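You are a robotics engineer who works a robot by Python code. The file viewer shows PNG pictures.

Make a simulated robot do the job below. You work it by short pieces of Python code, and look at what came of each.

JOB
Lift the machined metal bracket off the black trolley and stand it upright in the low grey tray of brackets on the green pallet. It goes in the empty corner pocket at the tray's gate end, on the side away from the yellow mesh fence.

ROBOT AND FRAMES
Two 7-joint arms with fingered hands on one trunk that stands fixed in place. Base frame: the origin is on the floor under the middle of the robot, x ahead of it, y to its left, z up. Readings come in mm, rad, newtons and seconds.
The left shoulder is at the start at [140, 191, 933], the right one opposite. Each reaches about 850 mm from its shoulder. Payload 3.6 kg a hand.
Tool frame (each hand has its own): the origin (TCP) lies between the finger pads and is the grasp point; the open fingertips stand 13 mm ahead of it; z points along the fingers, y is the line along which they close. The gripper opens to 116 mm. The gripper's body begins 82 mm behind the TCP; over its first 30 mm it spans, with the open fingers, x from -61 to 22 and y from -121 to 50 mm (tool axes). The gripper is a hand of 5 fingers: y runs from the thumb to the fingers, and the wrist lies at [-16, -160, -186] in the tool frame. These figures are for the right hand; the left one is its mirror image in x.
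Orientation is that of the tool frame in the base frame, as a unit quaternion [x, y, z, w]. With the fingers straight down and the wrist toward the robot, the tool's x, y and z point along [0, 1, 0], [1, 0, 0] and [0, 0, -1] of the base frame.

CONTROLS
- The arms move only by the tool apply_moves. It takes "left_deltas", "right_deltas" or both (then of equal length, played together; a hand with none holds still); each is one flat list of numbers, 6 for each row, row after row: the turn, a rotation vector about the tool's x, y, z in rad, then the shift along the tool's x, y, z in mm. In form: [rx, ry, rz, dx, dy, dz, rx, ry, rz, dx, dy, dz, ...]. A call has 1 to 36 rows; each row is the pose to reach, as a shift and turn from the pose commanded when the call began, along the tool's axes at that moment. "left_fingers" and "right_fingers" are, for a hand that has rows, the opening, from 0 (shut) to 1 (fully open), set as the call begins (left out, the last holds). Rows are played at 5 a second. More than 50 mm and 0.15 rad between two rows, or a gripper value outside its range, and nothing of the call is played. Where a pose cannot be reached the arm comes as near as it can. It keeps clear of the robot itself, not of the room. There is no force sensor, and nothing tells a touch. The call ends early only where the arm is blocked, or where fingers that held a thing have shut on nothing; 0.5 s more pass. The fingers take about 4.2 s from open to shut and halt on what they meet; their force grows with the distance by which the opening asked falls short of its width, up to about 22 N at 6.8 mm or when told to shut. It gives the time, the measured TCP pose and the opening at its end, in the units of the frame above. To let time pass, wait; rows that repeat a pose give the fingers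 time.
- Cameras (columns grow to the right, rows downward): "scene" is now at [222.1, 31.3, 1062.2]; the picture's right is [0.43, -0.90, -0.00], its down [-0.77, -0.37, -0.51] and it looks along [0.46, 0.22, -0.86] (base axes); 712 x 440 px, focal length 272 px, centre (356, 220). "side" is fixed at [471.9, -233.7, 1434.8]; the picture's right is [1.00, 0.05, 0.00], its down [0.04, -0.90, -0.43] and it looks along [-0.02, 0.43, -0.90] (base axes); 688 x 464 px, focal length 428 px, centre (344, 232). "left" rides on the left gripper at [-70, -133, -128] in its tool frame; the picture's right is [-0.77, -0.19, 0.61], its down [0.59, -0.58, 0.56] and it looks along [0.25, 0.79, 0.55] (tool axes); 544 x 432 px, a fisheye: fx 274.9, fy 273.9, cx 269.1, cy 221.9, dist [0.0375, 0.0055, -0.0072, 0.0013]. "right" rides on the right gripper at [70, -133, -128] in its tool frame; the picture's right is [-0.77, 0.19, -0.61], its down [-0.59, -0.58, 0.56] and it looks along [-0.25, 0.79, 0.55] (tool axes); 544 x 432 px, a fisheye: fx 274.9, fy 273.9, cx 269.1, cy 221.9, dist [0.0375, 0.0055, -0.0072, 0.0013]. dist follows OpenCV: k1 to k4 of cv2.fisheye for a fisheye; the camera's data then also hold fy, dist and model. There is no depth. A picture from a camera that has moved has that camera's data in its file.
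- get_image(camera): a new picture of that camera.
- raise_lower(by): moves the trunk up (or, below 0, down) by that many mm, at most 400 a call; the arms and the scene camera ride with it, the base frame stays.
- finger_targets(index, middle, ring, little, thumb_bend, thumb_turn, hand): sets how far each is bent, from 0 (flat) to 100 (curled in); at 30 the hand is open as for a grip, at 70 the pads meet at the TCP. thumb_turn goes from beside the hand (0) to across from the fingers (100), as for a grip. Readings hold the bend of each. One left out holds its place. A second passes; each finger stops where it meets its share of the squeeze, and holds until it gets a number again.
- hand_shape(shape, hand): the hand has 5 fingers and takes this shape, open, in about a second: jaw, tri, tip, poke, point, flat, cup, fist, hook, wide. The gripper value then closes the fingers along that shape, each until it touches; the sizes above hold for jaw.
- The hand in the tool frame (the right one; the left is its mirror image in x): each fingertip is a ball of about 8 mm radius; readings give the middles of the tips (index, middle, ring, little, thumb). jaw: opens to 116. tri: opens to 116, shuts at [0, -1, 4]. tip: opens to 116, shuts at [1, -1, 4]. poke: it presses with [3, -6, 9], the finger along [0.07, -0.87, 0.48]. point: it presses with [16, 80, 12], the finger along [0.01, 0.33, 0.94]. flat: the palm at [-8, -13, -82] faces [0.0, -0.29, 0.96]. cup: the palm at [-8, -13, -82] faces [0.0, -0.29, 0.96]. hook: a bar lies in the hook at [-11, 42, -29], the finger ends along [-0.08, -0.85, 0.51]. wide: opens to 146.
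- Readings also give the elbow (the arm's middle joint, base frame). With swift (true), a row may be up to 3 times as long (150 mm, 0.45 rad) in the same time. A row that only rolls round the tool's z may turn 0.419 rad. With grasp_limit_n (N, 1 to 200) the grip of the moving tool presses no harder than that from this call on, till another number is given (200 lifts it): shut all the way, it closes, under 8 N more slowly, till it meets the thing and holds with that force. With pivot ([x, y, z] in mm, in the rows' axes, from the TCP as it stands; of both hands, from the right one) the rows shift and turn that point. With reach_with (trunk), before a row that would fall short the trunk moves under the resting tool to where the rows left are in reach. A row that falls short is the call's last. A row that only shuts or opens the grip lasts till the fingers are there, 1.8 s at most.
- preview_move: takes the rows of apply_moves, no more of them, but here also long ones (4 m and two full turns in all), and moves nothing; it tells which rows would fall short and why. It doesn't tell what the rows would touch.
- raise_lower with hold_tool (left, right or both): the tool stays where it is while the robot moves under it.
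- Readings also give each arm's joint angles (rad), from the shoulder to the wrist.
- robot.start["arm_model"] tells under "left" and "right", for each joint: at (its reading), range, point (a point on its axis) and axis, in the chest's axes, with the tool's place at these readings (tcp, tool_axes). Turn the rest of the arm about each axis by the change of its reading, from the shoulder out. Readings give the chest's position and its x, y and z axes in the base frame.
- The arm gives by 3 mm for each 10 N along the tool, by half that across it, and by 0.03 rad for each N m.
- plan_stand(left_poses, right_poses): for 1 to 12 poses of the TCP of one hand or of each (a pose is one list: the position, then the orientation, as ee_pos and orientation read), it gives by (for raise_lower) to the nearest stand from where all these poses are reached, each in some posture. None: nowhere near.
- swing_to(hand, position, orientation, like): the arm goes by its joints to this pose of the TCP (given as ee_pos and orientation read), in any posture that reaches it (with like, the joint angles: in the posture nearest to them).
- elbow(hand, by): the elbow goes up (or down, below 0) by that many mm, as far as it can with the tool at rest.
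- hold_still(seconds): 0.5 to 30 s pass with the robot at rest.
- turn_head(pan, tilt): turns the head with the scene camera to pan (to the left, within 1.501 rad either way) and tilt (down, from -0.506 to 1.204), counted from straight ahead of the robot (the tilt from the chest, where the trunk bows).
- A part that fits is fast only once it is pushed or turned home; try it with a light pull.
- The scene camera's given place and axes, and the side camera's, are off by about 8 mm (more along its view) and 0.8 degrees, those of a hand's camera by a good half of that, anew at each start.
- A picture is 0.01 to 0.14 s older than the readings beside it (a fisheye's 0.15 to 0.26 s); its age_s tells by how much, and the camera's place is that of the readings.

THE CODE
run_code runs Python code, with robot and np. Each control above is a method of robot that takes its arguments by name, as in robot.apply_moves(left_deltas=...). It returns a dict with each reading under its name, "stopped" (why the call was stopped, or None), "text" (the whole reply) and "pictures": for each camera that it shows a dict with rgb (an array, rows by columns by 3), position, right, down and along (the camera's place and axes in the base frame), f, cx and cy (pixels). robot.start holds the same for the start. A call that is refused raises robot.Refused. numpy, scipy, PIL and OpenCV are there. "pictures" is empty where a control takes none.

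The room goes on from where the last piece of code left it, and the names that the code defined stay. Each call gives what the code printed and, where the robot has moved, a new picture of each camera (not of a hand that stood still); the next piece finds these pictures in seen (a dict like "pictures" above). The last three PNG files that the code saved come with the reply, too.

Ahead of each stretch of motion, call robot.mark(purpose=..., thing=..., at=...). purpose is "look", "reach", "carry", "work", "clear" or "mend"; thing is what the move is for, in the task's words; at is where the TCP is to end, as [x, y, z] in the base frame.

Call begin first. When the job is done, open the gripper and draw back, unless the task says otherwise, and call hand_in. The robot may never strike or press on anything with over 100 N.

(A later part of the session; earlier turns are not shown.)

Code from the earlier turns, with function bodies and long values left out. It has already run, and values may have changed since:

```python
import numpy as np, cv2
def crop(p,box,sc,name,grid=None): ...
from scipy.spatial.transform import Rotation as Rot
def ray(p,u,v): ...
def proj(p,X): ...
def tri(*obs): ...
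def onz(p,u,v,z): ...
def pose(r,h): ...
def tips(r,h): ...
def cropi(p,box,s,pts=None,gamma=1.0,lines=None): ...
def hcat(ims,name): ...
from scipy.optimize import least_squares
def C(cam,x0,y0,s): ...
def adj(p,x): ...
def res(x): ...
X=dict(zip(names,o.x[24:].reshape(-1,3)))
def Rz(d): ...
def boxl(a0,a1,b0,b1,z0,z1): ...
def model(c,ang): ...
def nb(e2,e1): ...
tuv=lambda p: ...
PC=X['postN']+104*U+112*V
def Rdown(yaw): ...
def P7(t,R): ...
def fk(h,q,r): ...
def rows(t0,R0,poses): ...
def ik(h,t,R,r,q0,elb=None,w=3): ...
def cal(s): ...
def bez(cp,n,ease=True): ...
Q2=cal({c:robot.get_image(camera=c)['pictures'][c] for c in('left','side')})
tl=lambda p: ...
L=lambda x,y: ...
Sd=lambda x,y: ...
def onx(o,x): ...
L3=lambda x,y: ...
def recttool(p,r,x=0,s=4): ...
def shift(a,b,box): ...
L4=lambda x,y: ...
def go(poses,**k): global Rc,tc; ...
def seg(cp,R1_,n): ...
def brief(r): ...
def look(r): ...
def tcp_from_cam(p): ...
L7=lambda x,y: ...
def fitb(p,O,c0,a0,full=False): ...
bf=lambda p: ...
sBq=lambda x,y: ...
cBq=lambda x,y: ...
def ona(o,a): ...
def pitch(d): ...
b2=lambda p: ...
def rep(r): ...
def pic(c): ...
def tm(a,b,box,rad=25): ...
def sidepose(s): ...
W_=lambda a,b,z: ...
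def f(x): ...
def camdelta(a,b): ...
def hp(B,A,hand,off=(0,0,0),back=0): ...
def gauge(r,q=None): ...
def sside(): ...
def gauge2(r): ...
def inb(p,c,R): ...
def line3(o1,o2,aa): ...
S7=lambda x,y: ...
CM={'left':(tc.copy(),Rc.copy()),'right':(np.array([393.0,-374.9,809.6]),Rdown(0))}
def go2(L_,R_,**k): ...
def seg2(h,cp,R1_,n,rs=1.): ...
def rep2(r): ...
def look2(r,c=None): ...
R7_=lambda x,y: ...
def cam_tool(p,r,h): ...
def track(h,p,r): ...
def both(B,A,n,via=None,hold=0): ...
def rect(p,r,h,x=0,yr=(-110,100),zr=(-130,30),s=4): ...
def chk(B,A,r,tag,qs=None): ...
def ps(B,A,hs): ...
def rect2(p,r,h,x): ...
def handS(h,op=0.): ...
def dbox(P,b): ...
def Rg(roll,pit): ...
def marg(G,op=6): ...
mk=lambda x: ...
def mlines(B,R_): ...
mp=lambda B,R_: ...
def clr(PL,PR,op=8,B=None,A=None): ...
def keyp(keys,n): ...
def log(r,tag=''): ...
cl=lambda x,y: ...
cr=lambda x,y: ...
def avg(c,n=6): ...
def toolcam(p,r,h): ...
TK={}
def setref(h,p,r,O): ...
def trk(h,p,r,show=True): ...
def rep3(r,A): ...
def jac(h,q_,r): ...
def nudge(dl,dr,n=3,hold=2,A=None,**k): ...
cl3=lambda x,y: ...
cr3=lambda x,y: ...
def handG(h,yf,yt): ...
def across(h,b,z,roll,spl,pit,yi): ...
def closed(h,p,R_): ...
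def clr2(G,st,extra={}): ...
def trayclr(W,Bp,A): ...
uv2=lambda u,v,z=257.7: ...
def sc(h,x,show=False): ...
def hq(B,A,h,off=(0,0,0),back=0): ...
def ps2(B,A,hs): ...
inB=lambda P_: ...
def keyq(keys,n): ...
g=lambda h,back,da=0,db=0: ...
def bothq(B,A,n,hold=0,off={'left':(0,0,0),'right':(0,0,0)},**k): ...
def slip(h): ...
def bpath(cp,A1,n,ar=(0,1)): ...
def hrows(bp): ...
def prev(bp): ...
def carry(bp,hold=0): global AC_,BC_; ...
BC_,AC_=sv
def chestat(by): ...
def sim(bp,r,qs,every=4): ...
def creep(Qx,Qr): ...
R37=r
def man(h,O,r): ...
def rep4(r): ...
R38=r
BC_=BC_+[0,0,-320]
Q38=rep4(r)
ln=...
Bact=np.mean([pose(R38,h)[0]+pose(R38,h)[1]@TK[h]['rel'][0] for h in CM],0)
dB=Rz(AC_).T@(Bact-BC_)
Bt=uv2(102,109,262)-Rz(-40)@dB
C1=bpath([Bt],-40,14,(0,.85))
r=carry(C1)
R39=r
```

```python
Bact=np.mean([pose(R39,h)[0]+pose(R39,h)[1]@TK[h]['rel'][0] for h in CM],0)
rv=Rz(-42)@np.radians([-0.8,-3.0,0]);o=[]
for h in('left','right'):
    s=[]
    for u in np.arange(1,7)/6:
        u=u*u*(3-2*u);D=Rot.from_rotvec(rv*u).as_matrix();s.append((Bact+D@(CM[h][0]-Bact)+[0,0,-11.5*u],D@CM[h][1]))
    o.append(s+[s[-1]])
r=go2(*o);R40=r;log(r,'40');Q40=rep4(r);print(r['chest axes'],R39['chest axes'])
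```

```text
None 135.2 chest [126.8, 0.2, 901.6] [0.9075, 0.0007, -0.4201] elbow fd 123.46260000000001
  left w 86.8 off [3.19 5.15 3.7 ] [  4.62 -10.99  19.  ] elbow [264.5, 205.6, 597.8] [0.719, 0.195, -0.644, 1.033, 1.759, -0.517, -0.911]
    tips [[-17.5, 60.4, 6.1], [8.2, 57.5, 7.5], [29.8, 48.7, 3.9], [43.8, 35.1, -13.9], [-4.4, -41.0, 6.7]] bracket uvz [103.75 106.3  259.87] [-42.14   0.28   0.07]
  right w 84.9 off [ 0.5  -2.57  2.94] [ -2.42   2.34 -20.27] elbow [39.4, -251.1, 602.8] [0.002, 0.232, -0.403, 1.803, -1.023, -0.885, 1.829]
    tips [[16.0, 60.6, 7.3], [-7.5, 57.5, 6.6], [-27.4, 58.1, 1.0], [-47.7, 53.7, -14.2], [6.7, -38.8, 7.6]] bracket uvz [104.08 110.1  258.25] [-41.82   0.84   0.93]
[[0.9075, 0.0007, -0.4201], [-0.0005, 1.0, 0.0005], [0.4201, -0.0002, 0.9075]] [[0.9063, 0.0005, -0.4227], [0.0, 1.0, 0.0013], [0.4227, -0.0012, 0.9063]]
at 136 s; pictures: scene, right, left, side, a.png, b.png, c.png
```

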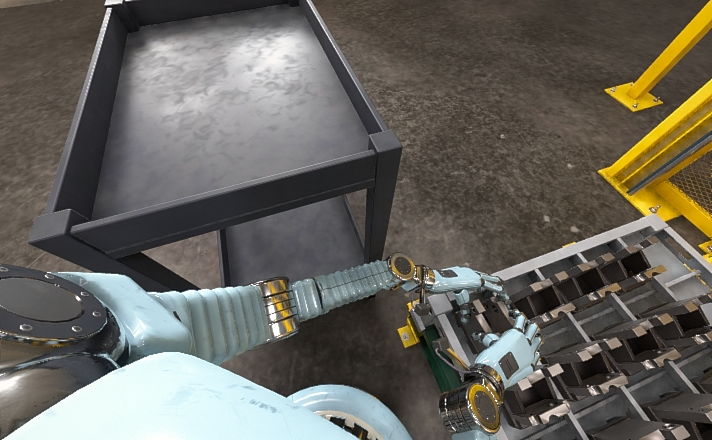

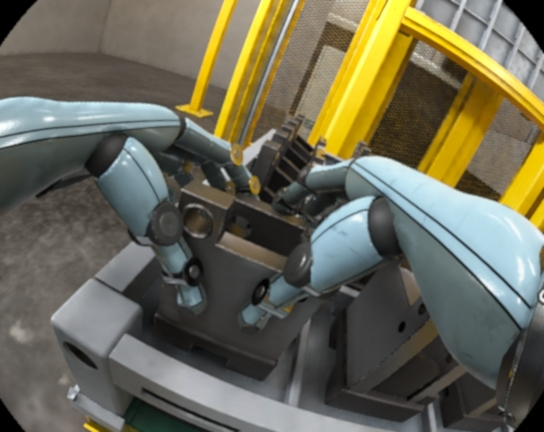

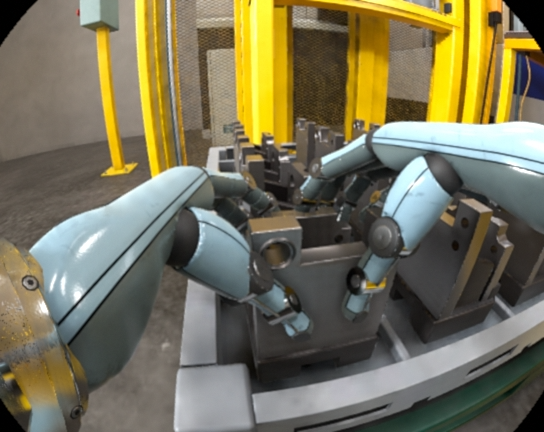

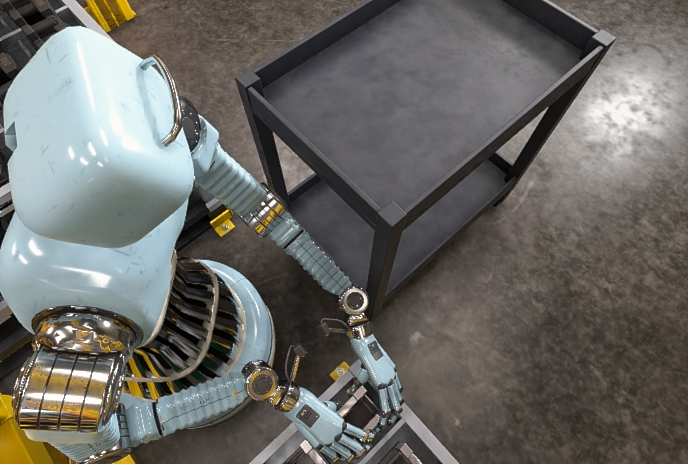

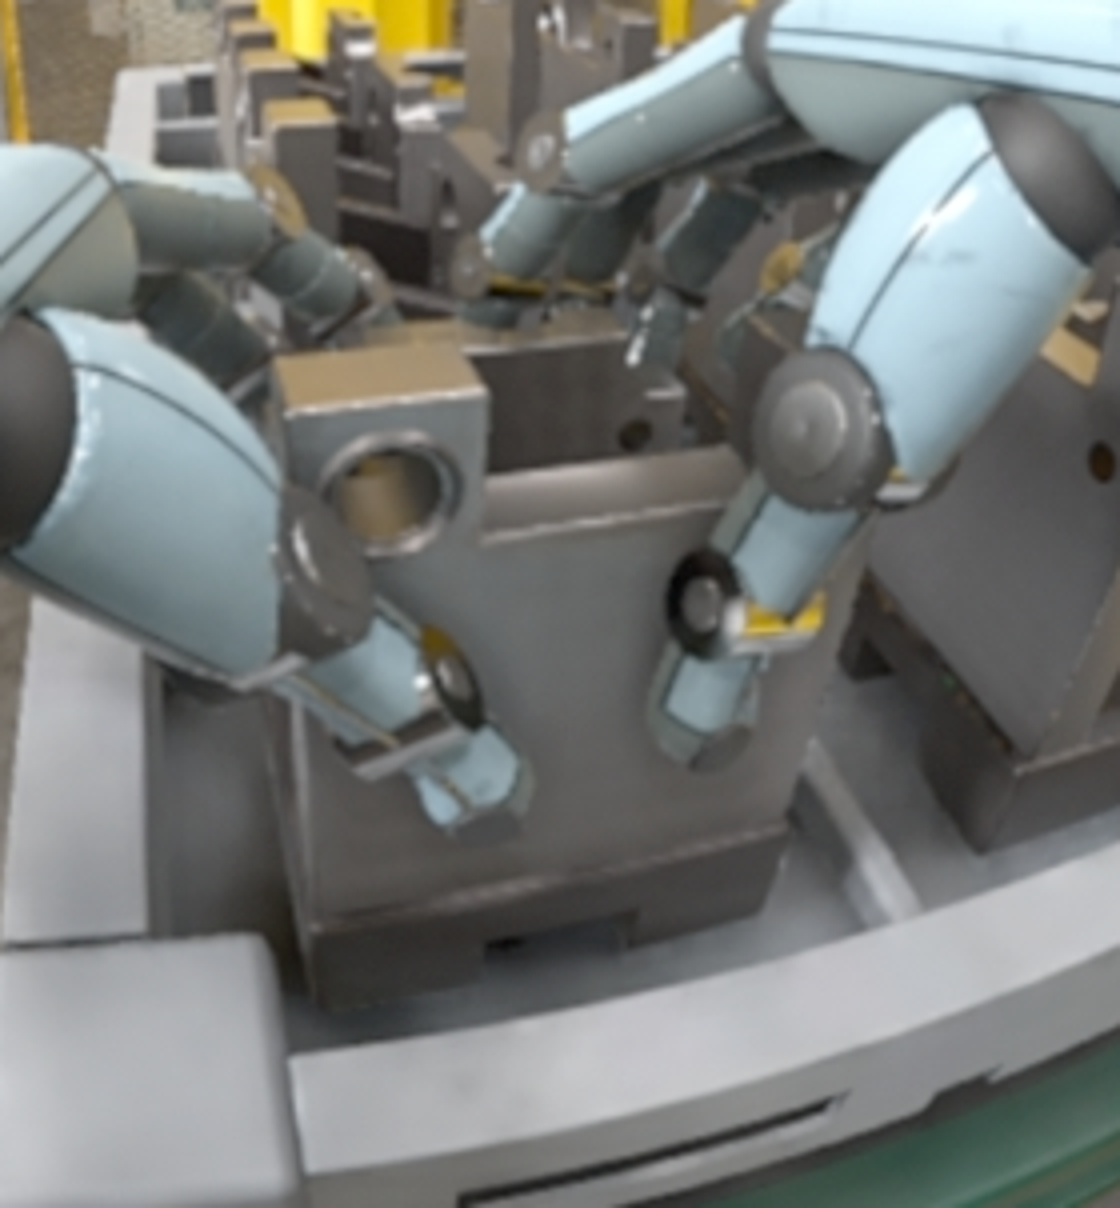

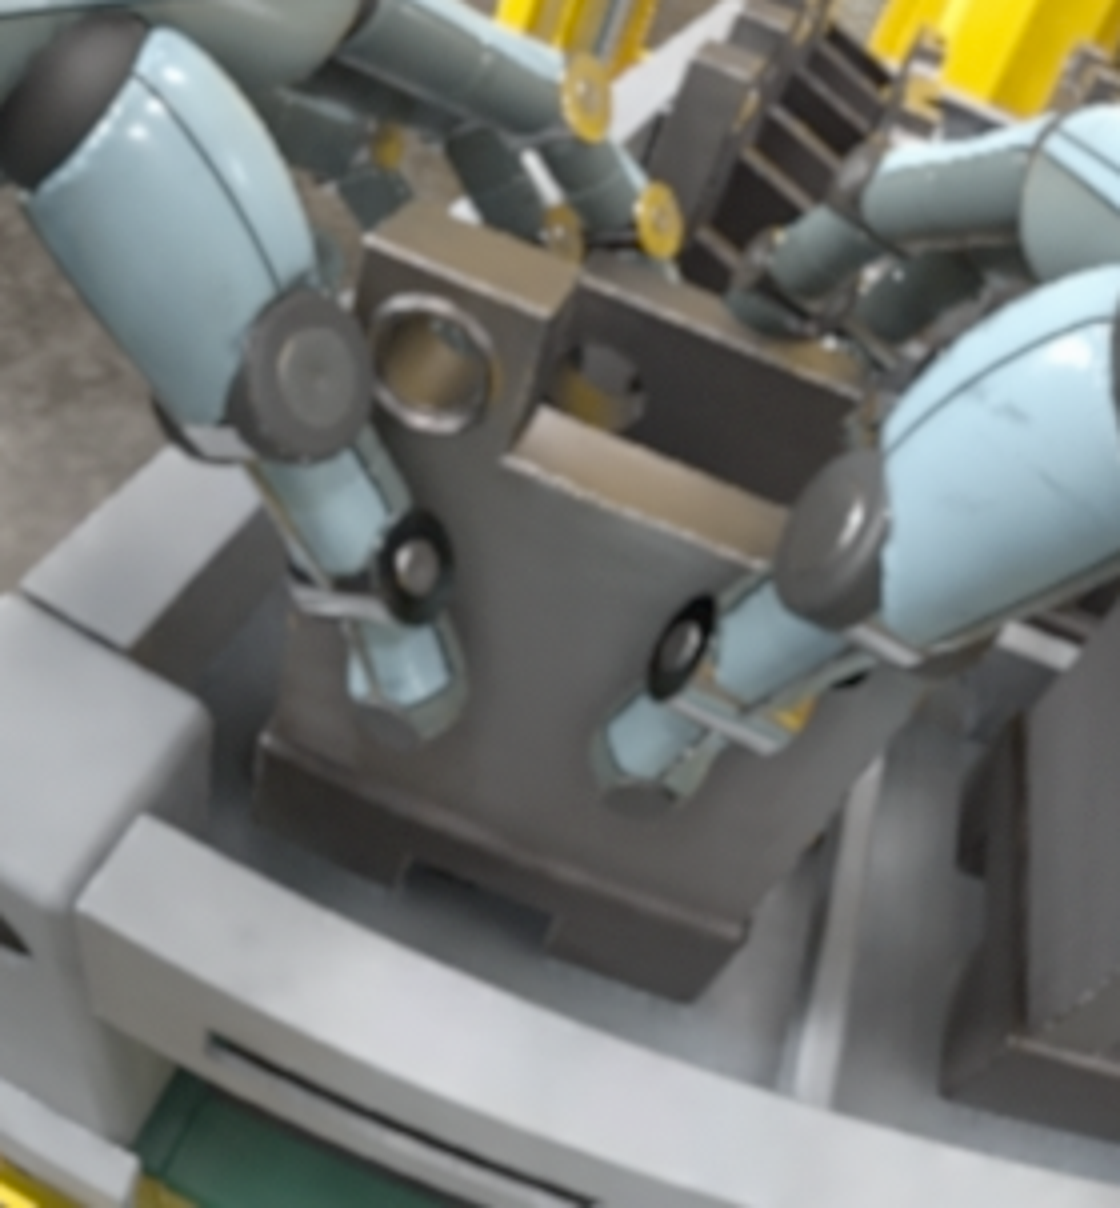

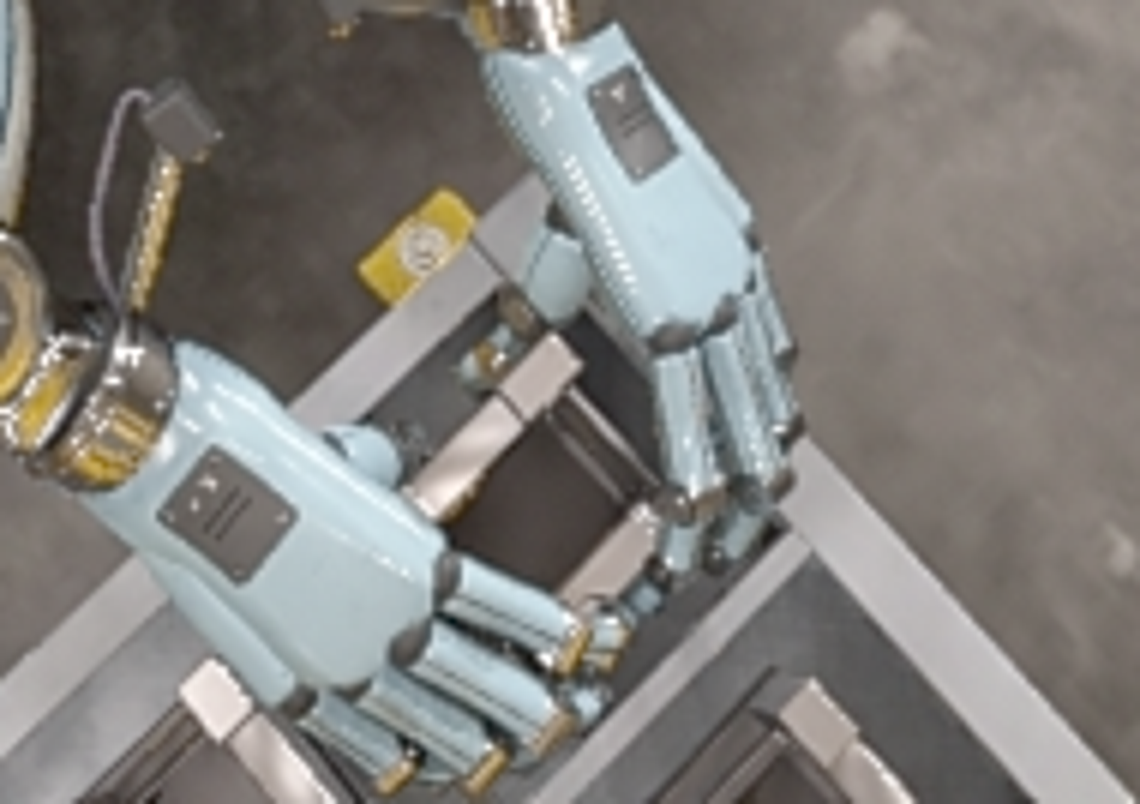

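```python
B2=np.mean([pose(R40,h)[0]+pose(R40,h)[1]@TK[h]['rel'][0] for h in CM],0);A2=-42.
l0,r0=inB(CM['left']),inB(CM['right']);print(l0[0],r0[0],b2(R40['left_ee_pos']),b2(R40['right_ee_pos']))
LW=keyq([(0,*l0),(3,l0[0]+[3,5,1],l0[1]),(6,l0[0]+[4,7,4],l0[1]),(12,l0[0]+[5,14,80],Rz(2)@l0[1]),(16,l0[0]+[-8,12,150],Rz(11)@l0[1]),(20,l0[0]+[-22,8,185],Rz(16)@l0[1])],20)
RW=keyq([(0,*r0),(3,r0[0]+[1,-3,1],r0[1]),(6,r0[0]+[2,-4,4],r0[1]),(12,r0[0]+[4,-16,80],Rz(2)@r0[1]),(16,r0[0]+[4,-60,150],Rz(11)@r0[1]),(20,r0[0]+[4,-95,185],Rz(16)@r0[1])],20)
qs={h:np.array(R40[h+'_joint angles']) for h in CM}
for i,(a,b) in enumerate(zip(LW,RW)):
    m,W=clr2({'left':inB(a),'right':inB(b)},{h:(66,-67) for h in CM})
    for h,P_ in(('right',b),('left',a)):
        for w in(5,.5): qs[h],e,pts=ik(h,*P_,R40,qs[h],w=w)
    if i%2: print(i,m,trayclr(W,B2,A2),(456-pts[[3,5],:2]@[.71,.704]).round(),qs['right'][3].round(2))
print(robot.preview_move(left_deltas=rows(*CM['left'],LW),right_deltas=rows(*CM['right'],RW))['text'][:300])
```

```text
[-18.54  24.91  86.04] [-19.3 -19.8  93.2] [-15.54  30.16  89.74] [-18.71 -22.35  96.14]
1 ['left p2t [0.   1.25] 3.7', 'right e2 [4. 3.] -0.4', 'hh [0. 0.] [0. 0.] 9.9', 'cam 22.9'] ['left rimu [4. 0.] 29.4', 'right W2 [3.   2.25] 15.8'] [119.  80.] 1.8
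3 ['left p2t [0.   0.75] 5.6', 'right e2 [4. 3.] -0.6', 'hh [0. 0.] [0. 0.] 13.0', 'cam 26.0'] ['left rimu [4. 0.] 30.5', 'right W2 [3.   2.25] 15.0'] [118.  78.] 1.8
5 ['left p2t [0.   0.75] 6.2', 'right e2 [4. 3.] -0.1', 'hh [0. 0.] [0. 0.] 14.8', 'cam 27.8'] ['left rimu [4. 0.] 32.9', 'right W2 [3.   2.25] 15.0'] [116.  77.] 1.81
7 ['left p2t [0. 0.] 7.9', 'right e2 [4.   2.25] 6.1', 'hh [0. 0.] [0. 0.] 19.3', 'cam 32.3'] ['left E [2. 0.] 41.5', 'right W2 [3. 2.] 20.7'] [106.  75.] 1.88
9 ['left e1 [4.  1.5] 14.2', 'right e2 [4.   1.25] 21.0', 'hh [0. 0.] [0. 0.] 26.2', 'cam 39.3'] ['left E [2. 0.] 41.9', 'right W2 [3.  0.5] 36.0'] [87. 74.] 2.0
11 ['left e1 [4. 0.] 27.1', 'right e2 [4. 0.] 30.8', 'hh [0. 0.] [0. 0.] 33.7', 'cam 46.7'] ['left E [2. 0.] 44.5', 'right E [2. 0.] 46.4'] [74. 76.] 2.13
13 ['left e1 [4. 0.] 52.7', 'right e2 [4. 0.] 57.0', 'hh [0. 0.] [0. 0.] 51.9', 'cam 65.0'] ['left E [2. 0.] 68.7', 'right W1 [4. 0.] 70.9'] [92. 90.] 2.29
15 ['left e1 [4. 0.] 84.7', 'right e2 [4. 0.] 94.8', 'hh [0. 0.] [0. 0.] 76.2', 'cam 89.2'] ['left E [2. 0.] 100.7', 'right W1 [4. 0.] 85.7'] [125. 109.] 2.42
17 ['left e1 [4. 0.] 106.3', 'right e2 [4. 0.] 122.5', 'hh [0. 0.] [0. 0.] 93.8', 'cam 106.7'] ['left E [2. 0.] 122.7', 'right W1 [4. 0.] 103.9'] [146. 121.] 2.49
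19 ['left e1 [2. 0.] 121.3', 'right e2 [4. 0.] 143.5', 'hh [0. 0.] [0. 0.] 108.8', 'cam 121.8'] ['left E [2. 0.] 138.6', 'right W1 [4. 0.] 117.3'] [162. 131.] 2.51
right hand would fall short: row 20 (row 20: joint 4 at its end (1 is at the shoulder); short by 10.0 mm and 0.017 rad; another posture of the arm reaches the last pose; with reach_with the robot looks for a place from which the rows are in reach)
left fingertips at the last pose, as now bent (base
at 139 s; pictures: scene, side
```

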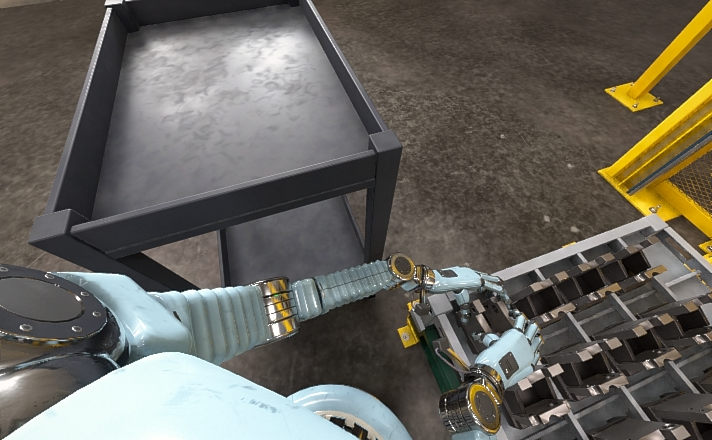

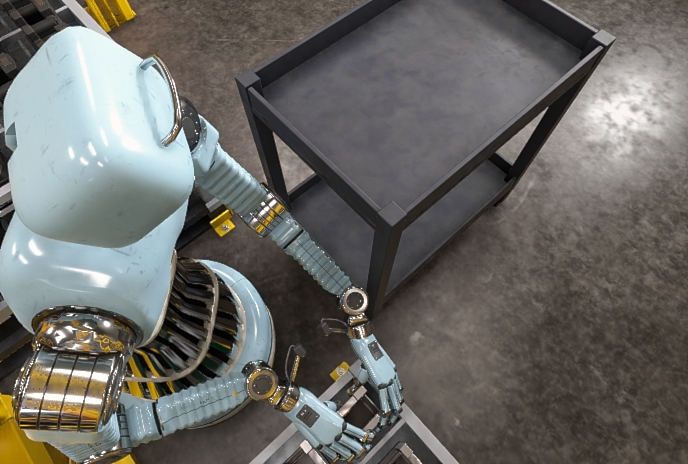

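```python
LW=keyq([(0,*l0),(3,l0[0]+[3,4,1],l0[1]),(5,l0[0]+[3.5,5,3],l0[1]),(10,l0[0]+[4,5,35],Rz(5)@l0[1])],10)
RW=keyq([(0,*r0),(3,r0[0]+[.5,-3,1],r0[1]),(5,r0[0]+[1,-4,3],r0[1]),(10,r0[0]+[2,-12,35],Rz(4)@r0[1])],10)
for a,b in list(zip(LW,RW))[4:]: print(clr2({'left':inB(a),'right':inB(b)},{h:(66,-67) for h in CM})[0])
assert robot.preview_move(left_deltas=rows(*CM['left'],LW),right_deltas=rows(*CM['right'],RW))['text'].startswith('every')
robot.mark(purpose='clear',thing='machined metal bracket',at=(LW[-1][0]+[0,0,190]).round().tolist())
r=go2(LW,RW,left_fingers=1.,right_fingers=1.);rep2(r)
if r['stopped'] is None and min(r['left_gripper_width'],r['right_gripper_width'])>108:
    r=robot.raise_lower(by=190)
    for h in CM: CM[h]=(CM[h][0]+[0,0,190],CM[h][1])
    rep2(r)
R41=r;Q41={k:avg(k,2) for k in('side','scene','left','right')}
cropi(Q41['scene'],(400,240,660,440),4,mp(B2,Rz(A2)),.7).save('a.png');cropi(Q41['right'],(70,200,390,432),4,mp(B2,Rz(A2)),.7).save('b.png');cropi(Q41['left'],(180,200,460,432),4,mp(B2,Rz(A2)),.7).save('c.png')
```

```text
['left p2t [0.   0.75] 5.7', 'right e2 [4. 3.] 0.3', 'hh [0. 0.] [0. 0.] 12.9', 'cam 25.9']
['left e1 [4.  2.5] 5.6', 'right e2 [4. 3.] 1.4', 'hh [0. 0.] [0. 0.] 13.8', 'cam 26.6']
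['left e1 [4.  2.5] 5.4', 'right e2 [4.  2.5] 3.3', 'hh [0. 0.] [0. 0.] 15.3', 'cam 27.5']
['left e1 [4.  2.5] 5.0', 'right p2t [0. 0.] 4.5', 'hh [0. 0.] [0. 0.] 17.2', 'cam 28.6']
['left e1 [4.   2.25] 5.1', 'right p2t [1. 0.] 7.3', 'hh [0. 0.] [0. 0.] 19.4', 'cam 29.7']
['left e1 [4. 2.] 7.2', 'right p2t [1. 0.] 12.8', 'hh [0. 0.] [0. 0.] 22.1', 'cam 31.1']
None 144.6 chest [127.1, 0.4, 900.7]
  left w 116.0 off [ 1.16  2.06 -0.1 ] [ 0.97  2.48 -2.11] elbow [269.9, 240.5, 603.7] [0.73, 0.314, -0.794, 1.253, 1.564, -0.349, -0.501]
    tool y [65.6, 66.0, 66.4, 65.0, -67.3] brk [[52.0, 26.0, 130.0], [53.0, 40.0, 119.0], [54.0, 57.0, 111.0], [51.0, 79.0, 117.0], [-80.0, 27.0, 110.0]]
  right w 115.5 off [ 0.17  0.52 -0.66] [ 2.57 -0.59  6.16] elbow [26.7, -283.2, 616.3] [-0.056, 0.33, -0.394, 1.963, -0.894, -0.86, 1.709]
    tool y [66.8, 65.7, 65.9, 64.9, -66.4] brk [[48.0, -14.0, 135.0], [49.0, -33.0, 129.0], [52.0, -51.0, 127.0], [51.0, -72.0, 139.0], [-82.0, -37.0, 115.0]]
None 147.4 chest [53.5, -0.4, 1091.6]
  left w 116.0 off [ 1.84  1.59 -1.6 ] [-5.51  4.62 -4.38] elbow [222.3, 159.3, 811.1] [0.585, -0.009, -0.351, 0.846, 1.482, -0.667, -0.857]
    tool y [65.6, 66.0, 66.4, 65.3, -67.3] brk [[53.0, 26.0, 319.0], [54.0, 40.0, 308.0], [54.0, 57.0, 300.0], [51.0, 81.0, 304.0], [-79.0, 26.0, 299.0]]
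  right w 115.5 off [-0.05  0.32  0.04] [ 4.97 -1.76 -2.61] elbow [19.5, -283.6, 794.6] [-0.075, 0.335, -0.443, 1.808, -0.763, -0.883, 1.655]
    tool y [66.8, 65.7, 65.9, 64.9, -66.4] brk [[48.0, -14.0, 326.0], [49.0, -32.0, 320.0], [52.0, -51.0, 318.0], [51.0, -72.0, 330.0], [-82.0, -37.0, 305.0]]
at 147 s; pictures: scene, right, left, side, a.png, b.png, c.png
```

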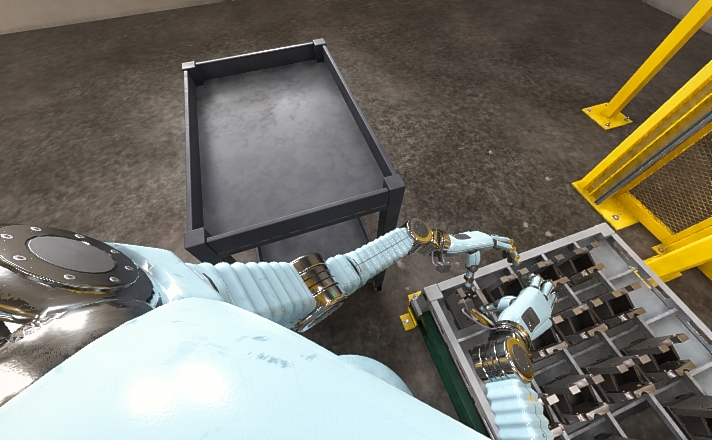

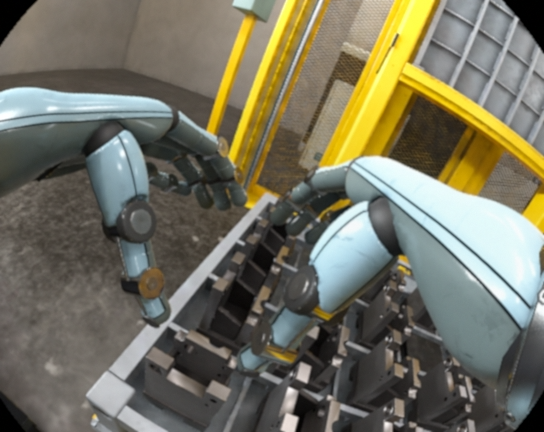

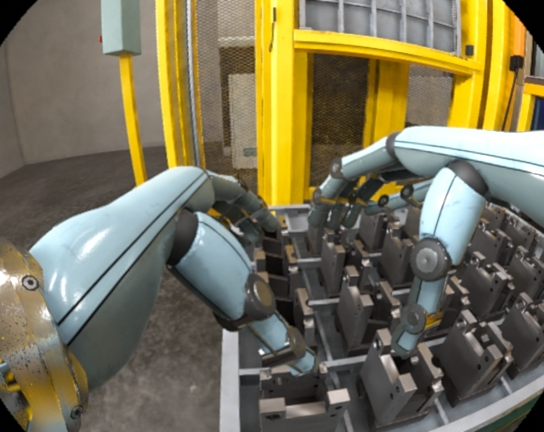

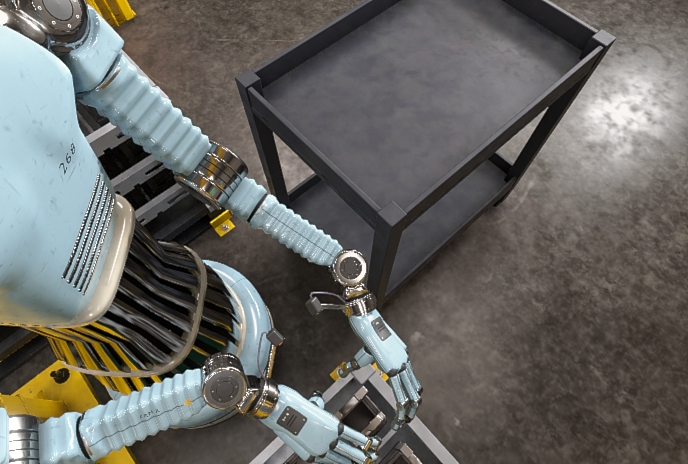

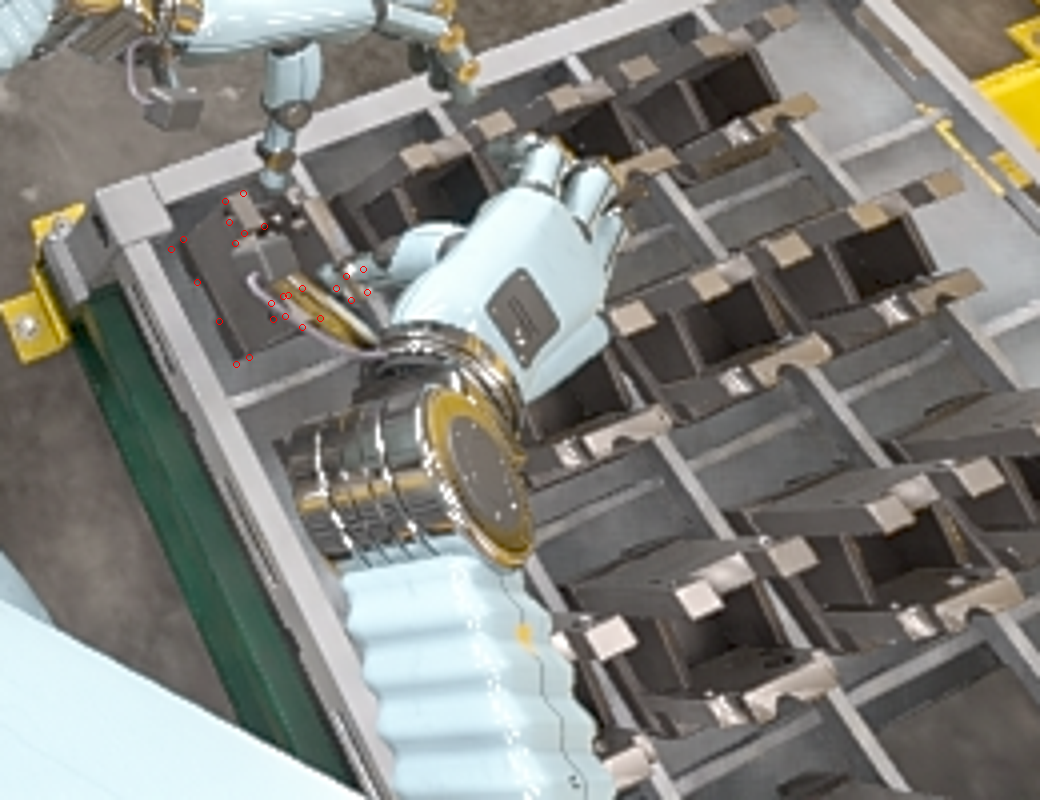

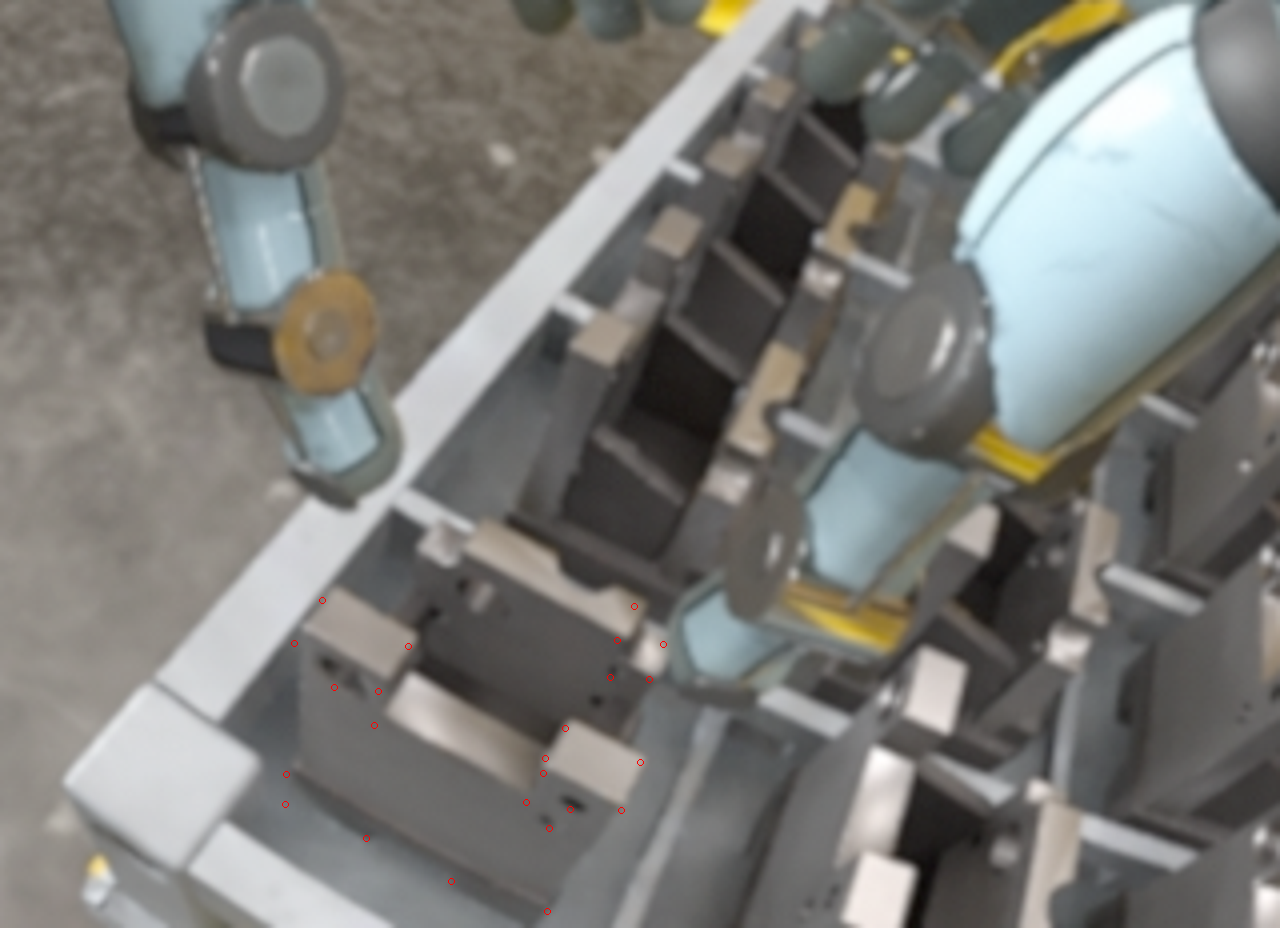

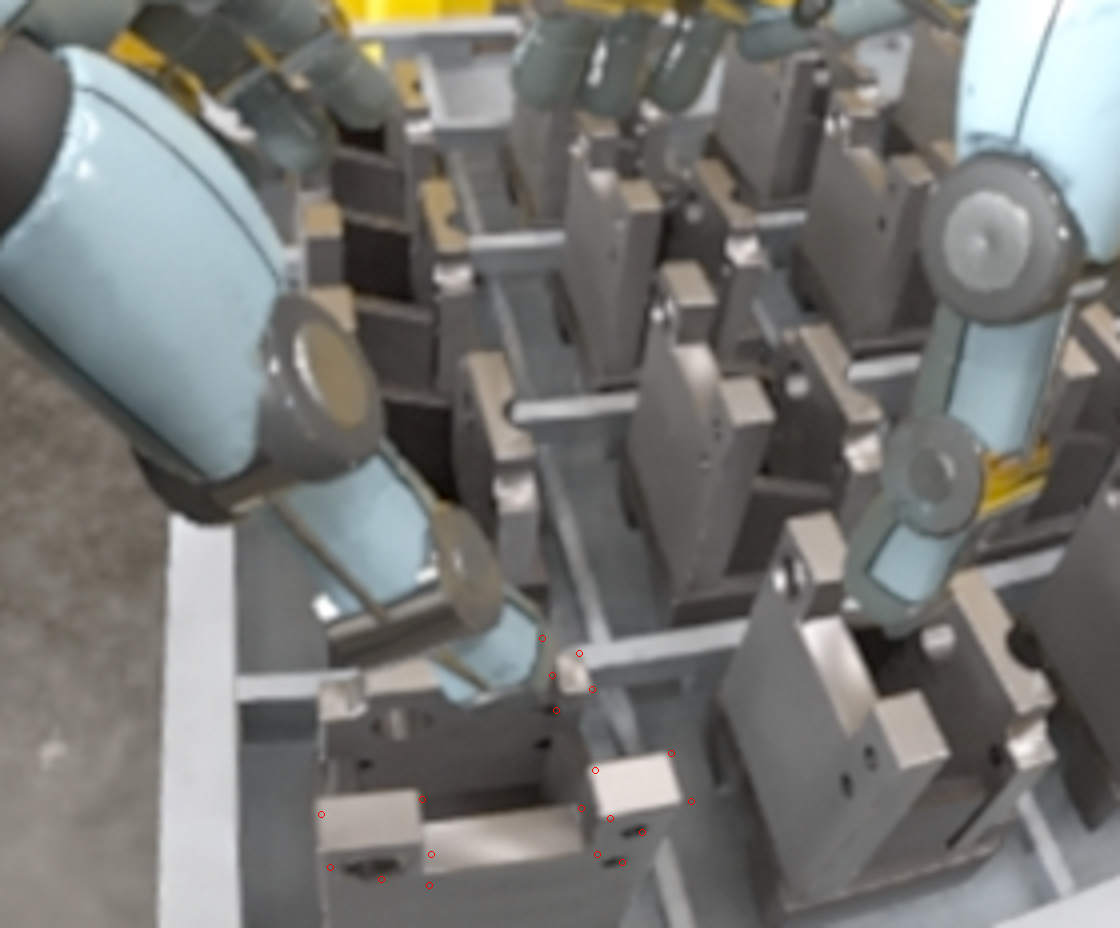

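```python
cb=lambda x,y:np.array([70+x/4,200+y/4])
O={'e1il':cb(333,587),'e1ol':cb(302,630),'e1or':cb(388,680),'e1in':cb(419,636),'sadL':cb(386,714),'e2if':cb(571,720),'e2of':cb(547,765),'e2on':cb(626,802),'e2in':cb(646,755),'p2no':cb(645,598),'btfl':cb(294,767),'btnl':cb(553,908),'p2si':cb(656,674)}
o=fitb(Q41['right'],O,B2,A2,True);print(tuv(o[0]),o[2:])
print('trolley',[tm(Q2['side'],Q41['side'],b,8) for b in((375,198,408,230),(585,25,618,55))],'E ear',tm(Q2['side'],Q41['side'],(396,440,416,455),6))
pts=np.array([X[k] for k in('earW','earW2','earE','earE2','postN','postE','postS','postW')])
cropi(Q41['right'],(70,200,390,432),4,pts,.7).save('a.png');cropi(Q41['left'],(180,200,460,432),4,pts,.7).save('b.png')
```

```text
[107.2  110.29 259.92] (np.float64(-43.22573683360021), array([-0.22,  0.4 ]), np.float64(0.9967875202422647))
trolley [(array([0., 0.]), 1.0), (array([0., 0.]), 1.0)] E ear (array([0.17, 0.17]), 0.97)
at 147 s; pictures: a.png, b.png
```

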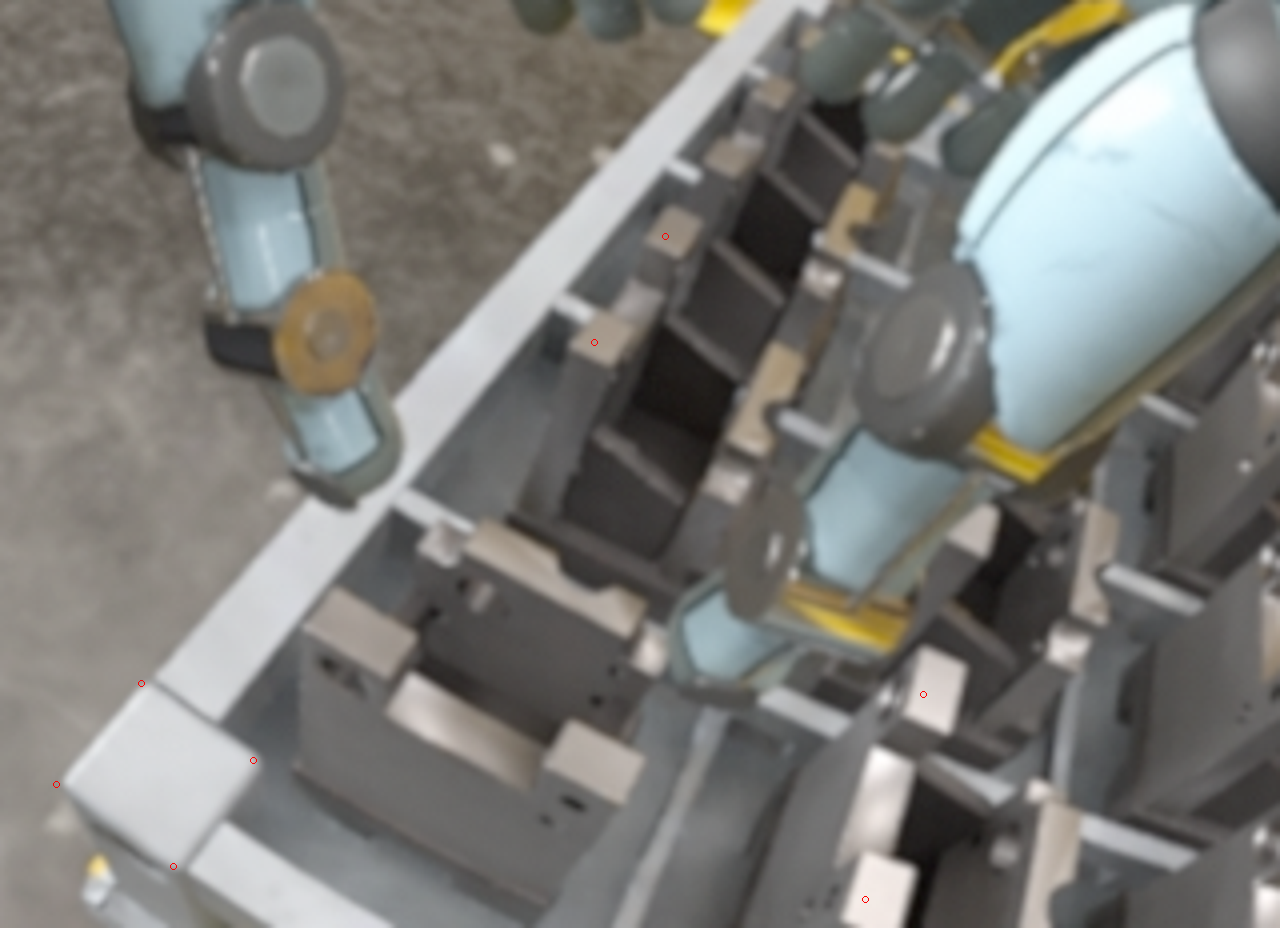

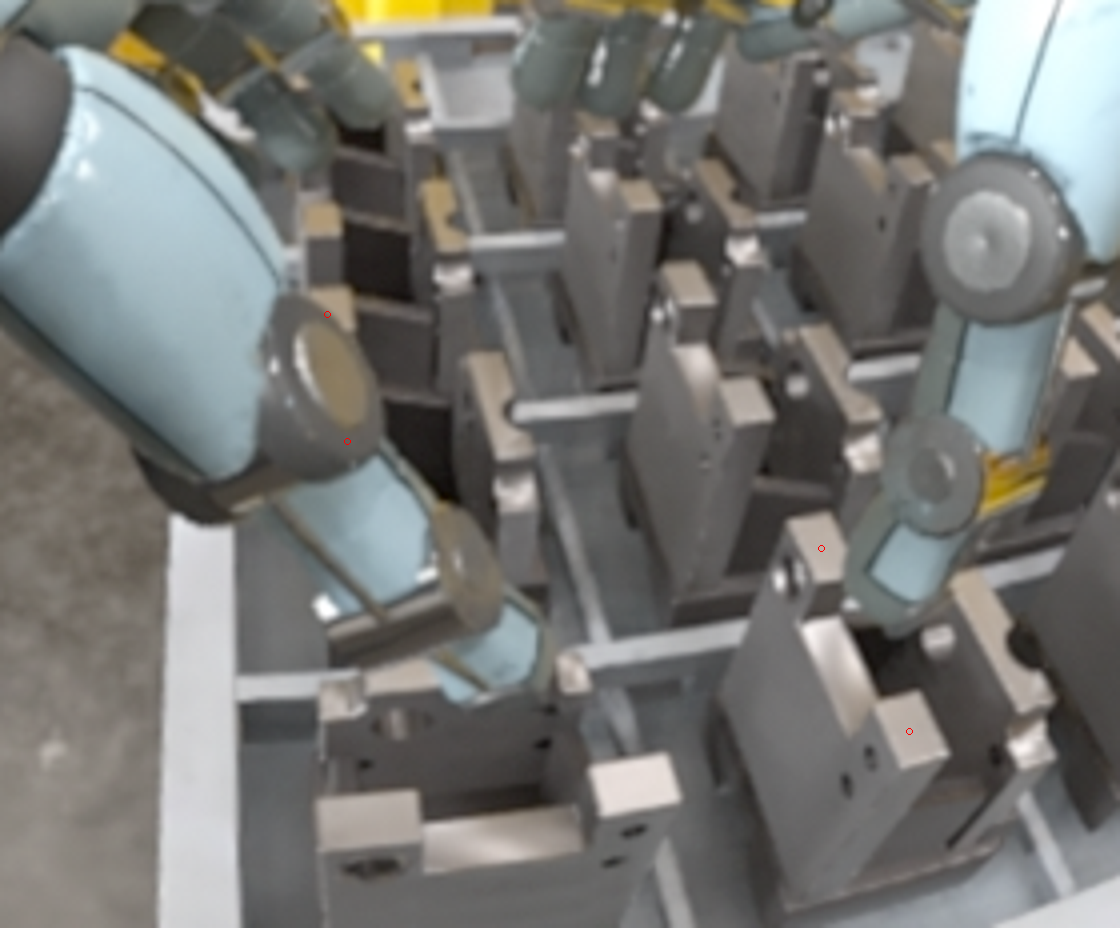

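Request:
hand_in()

```text
Handed in.
```

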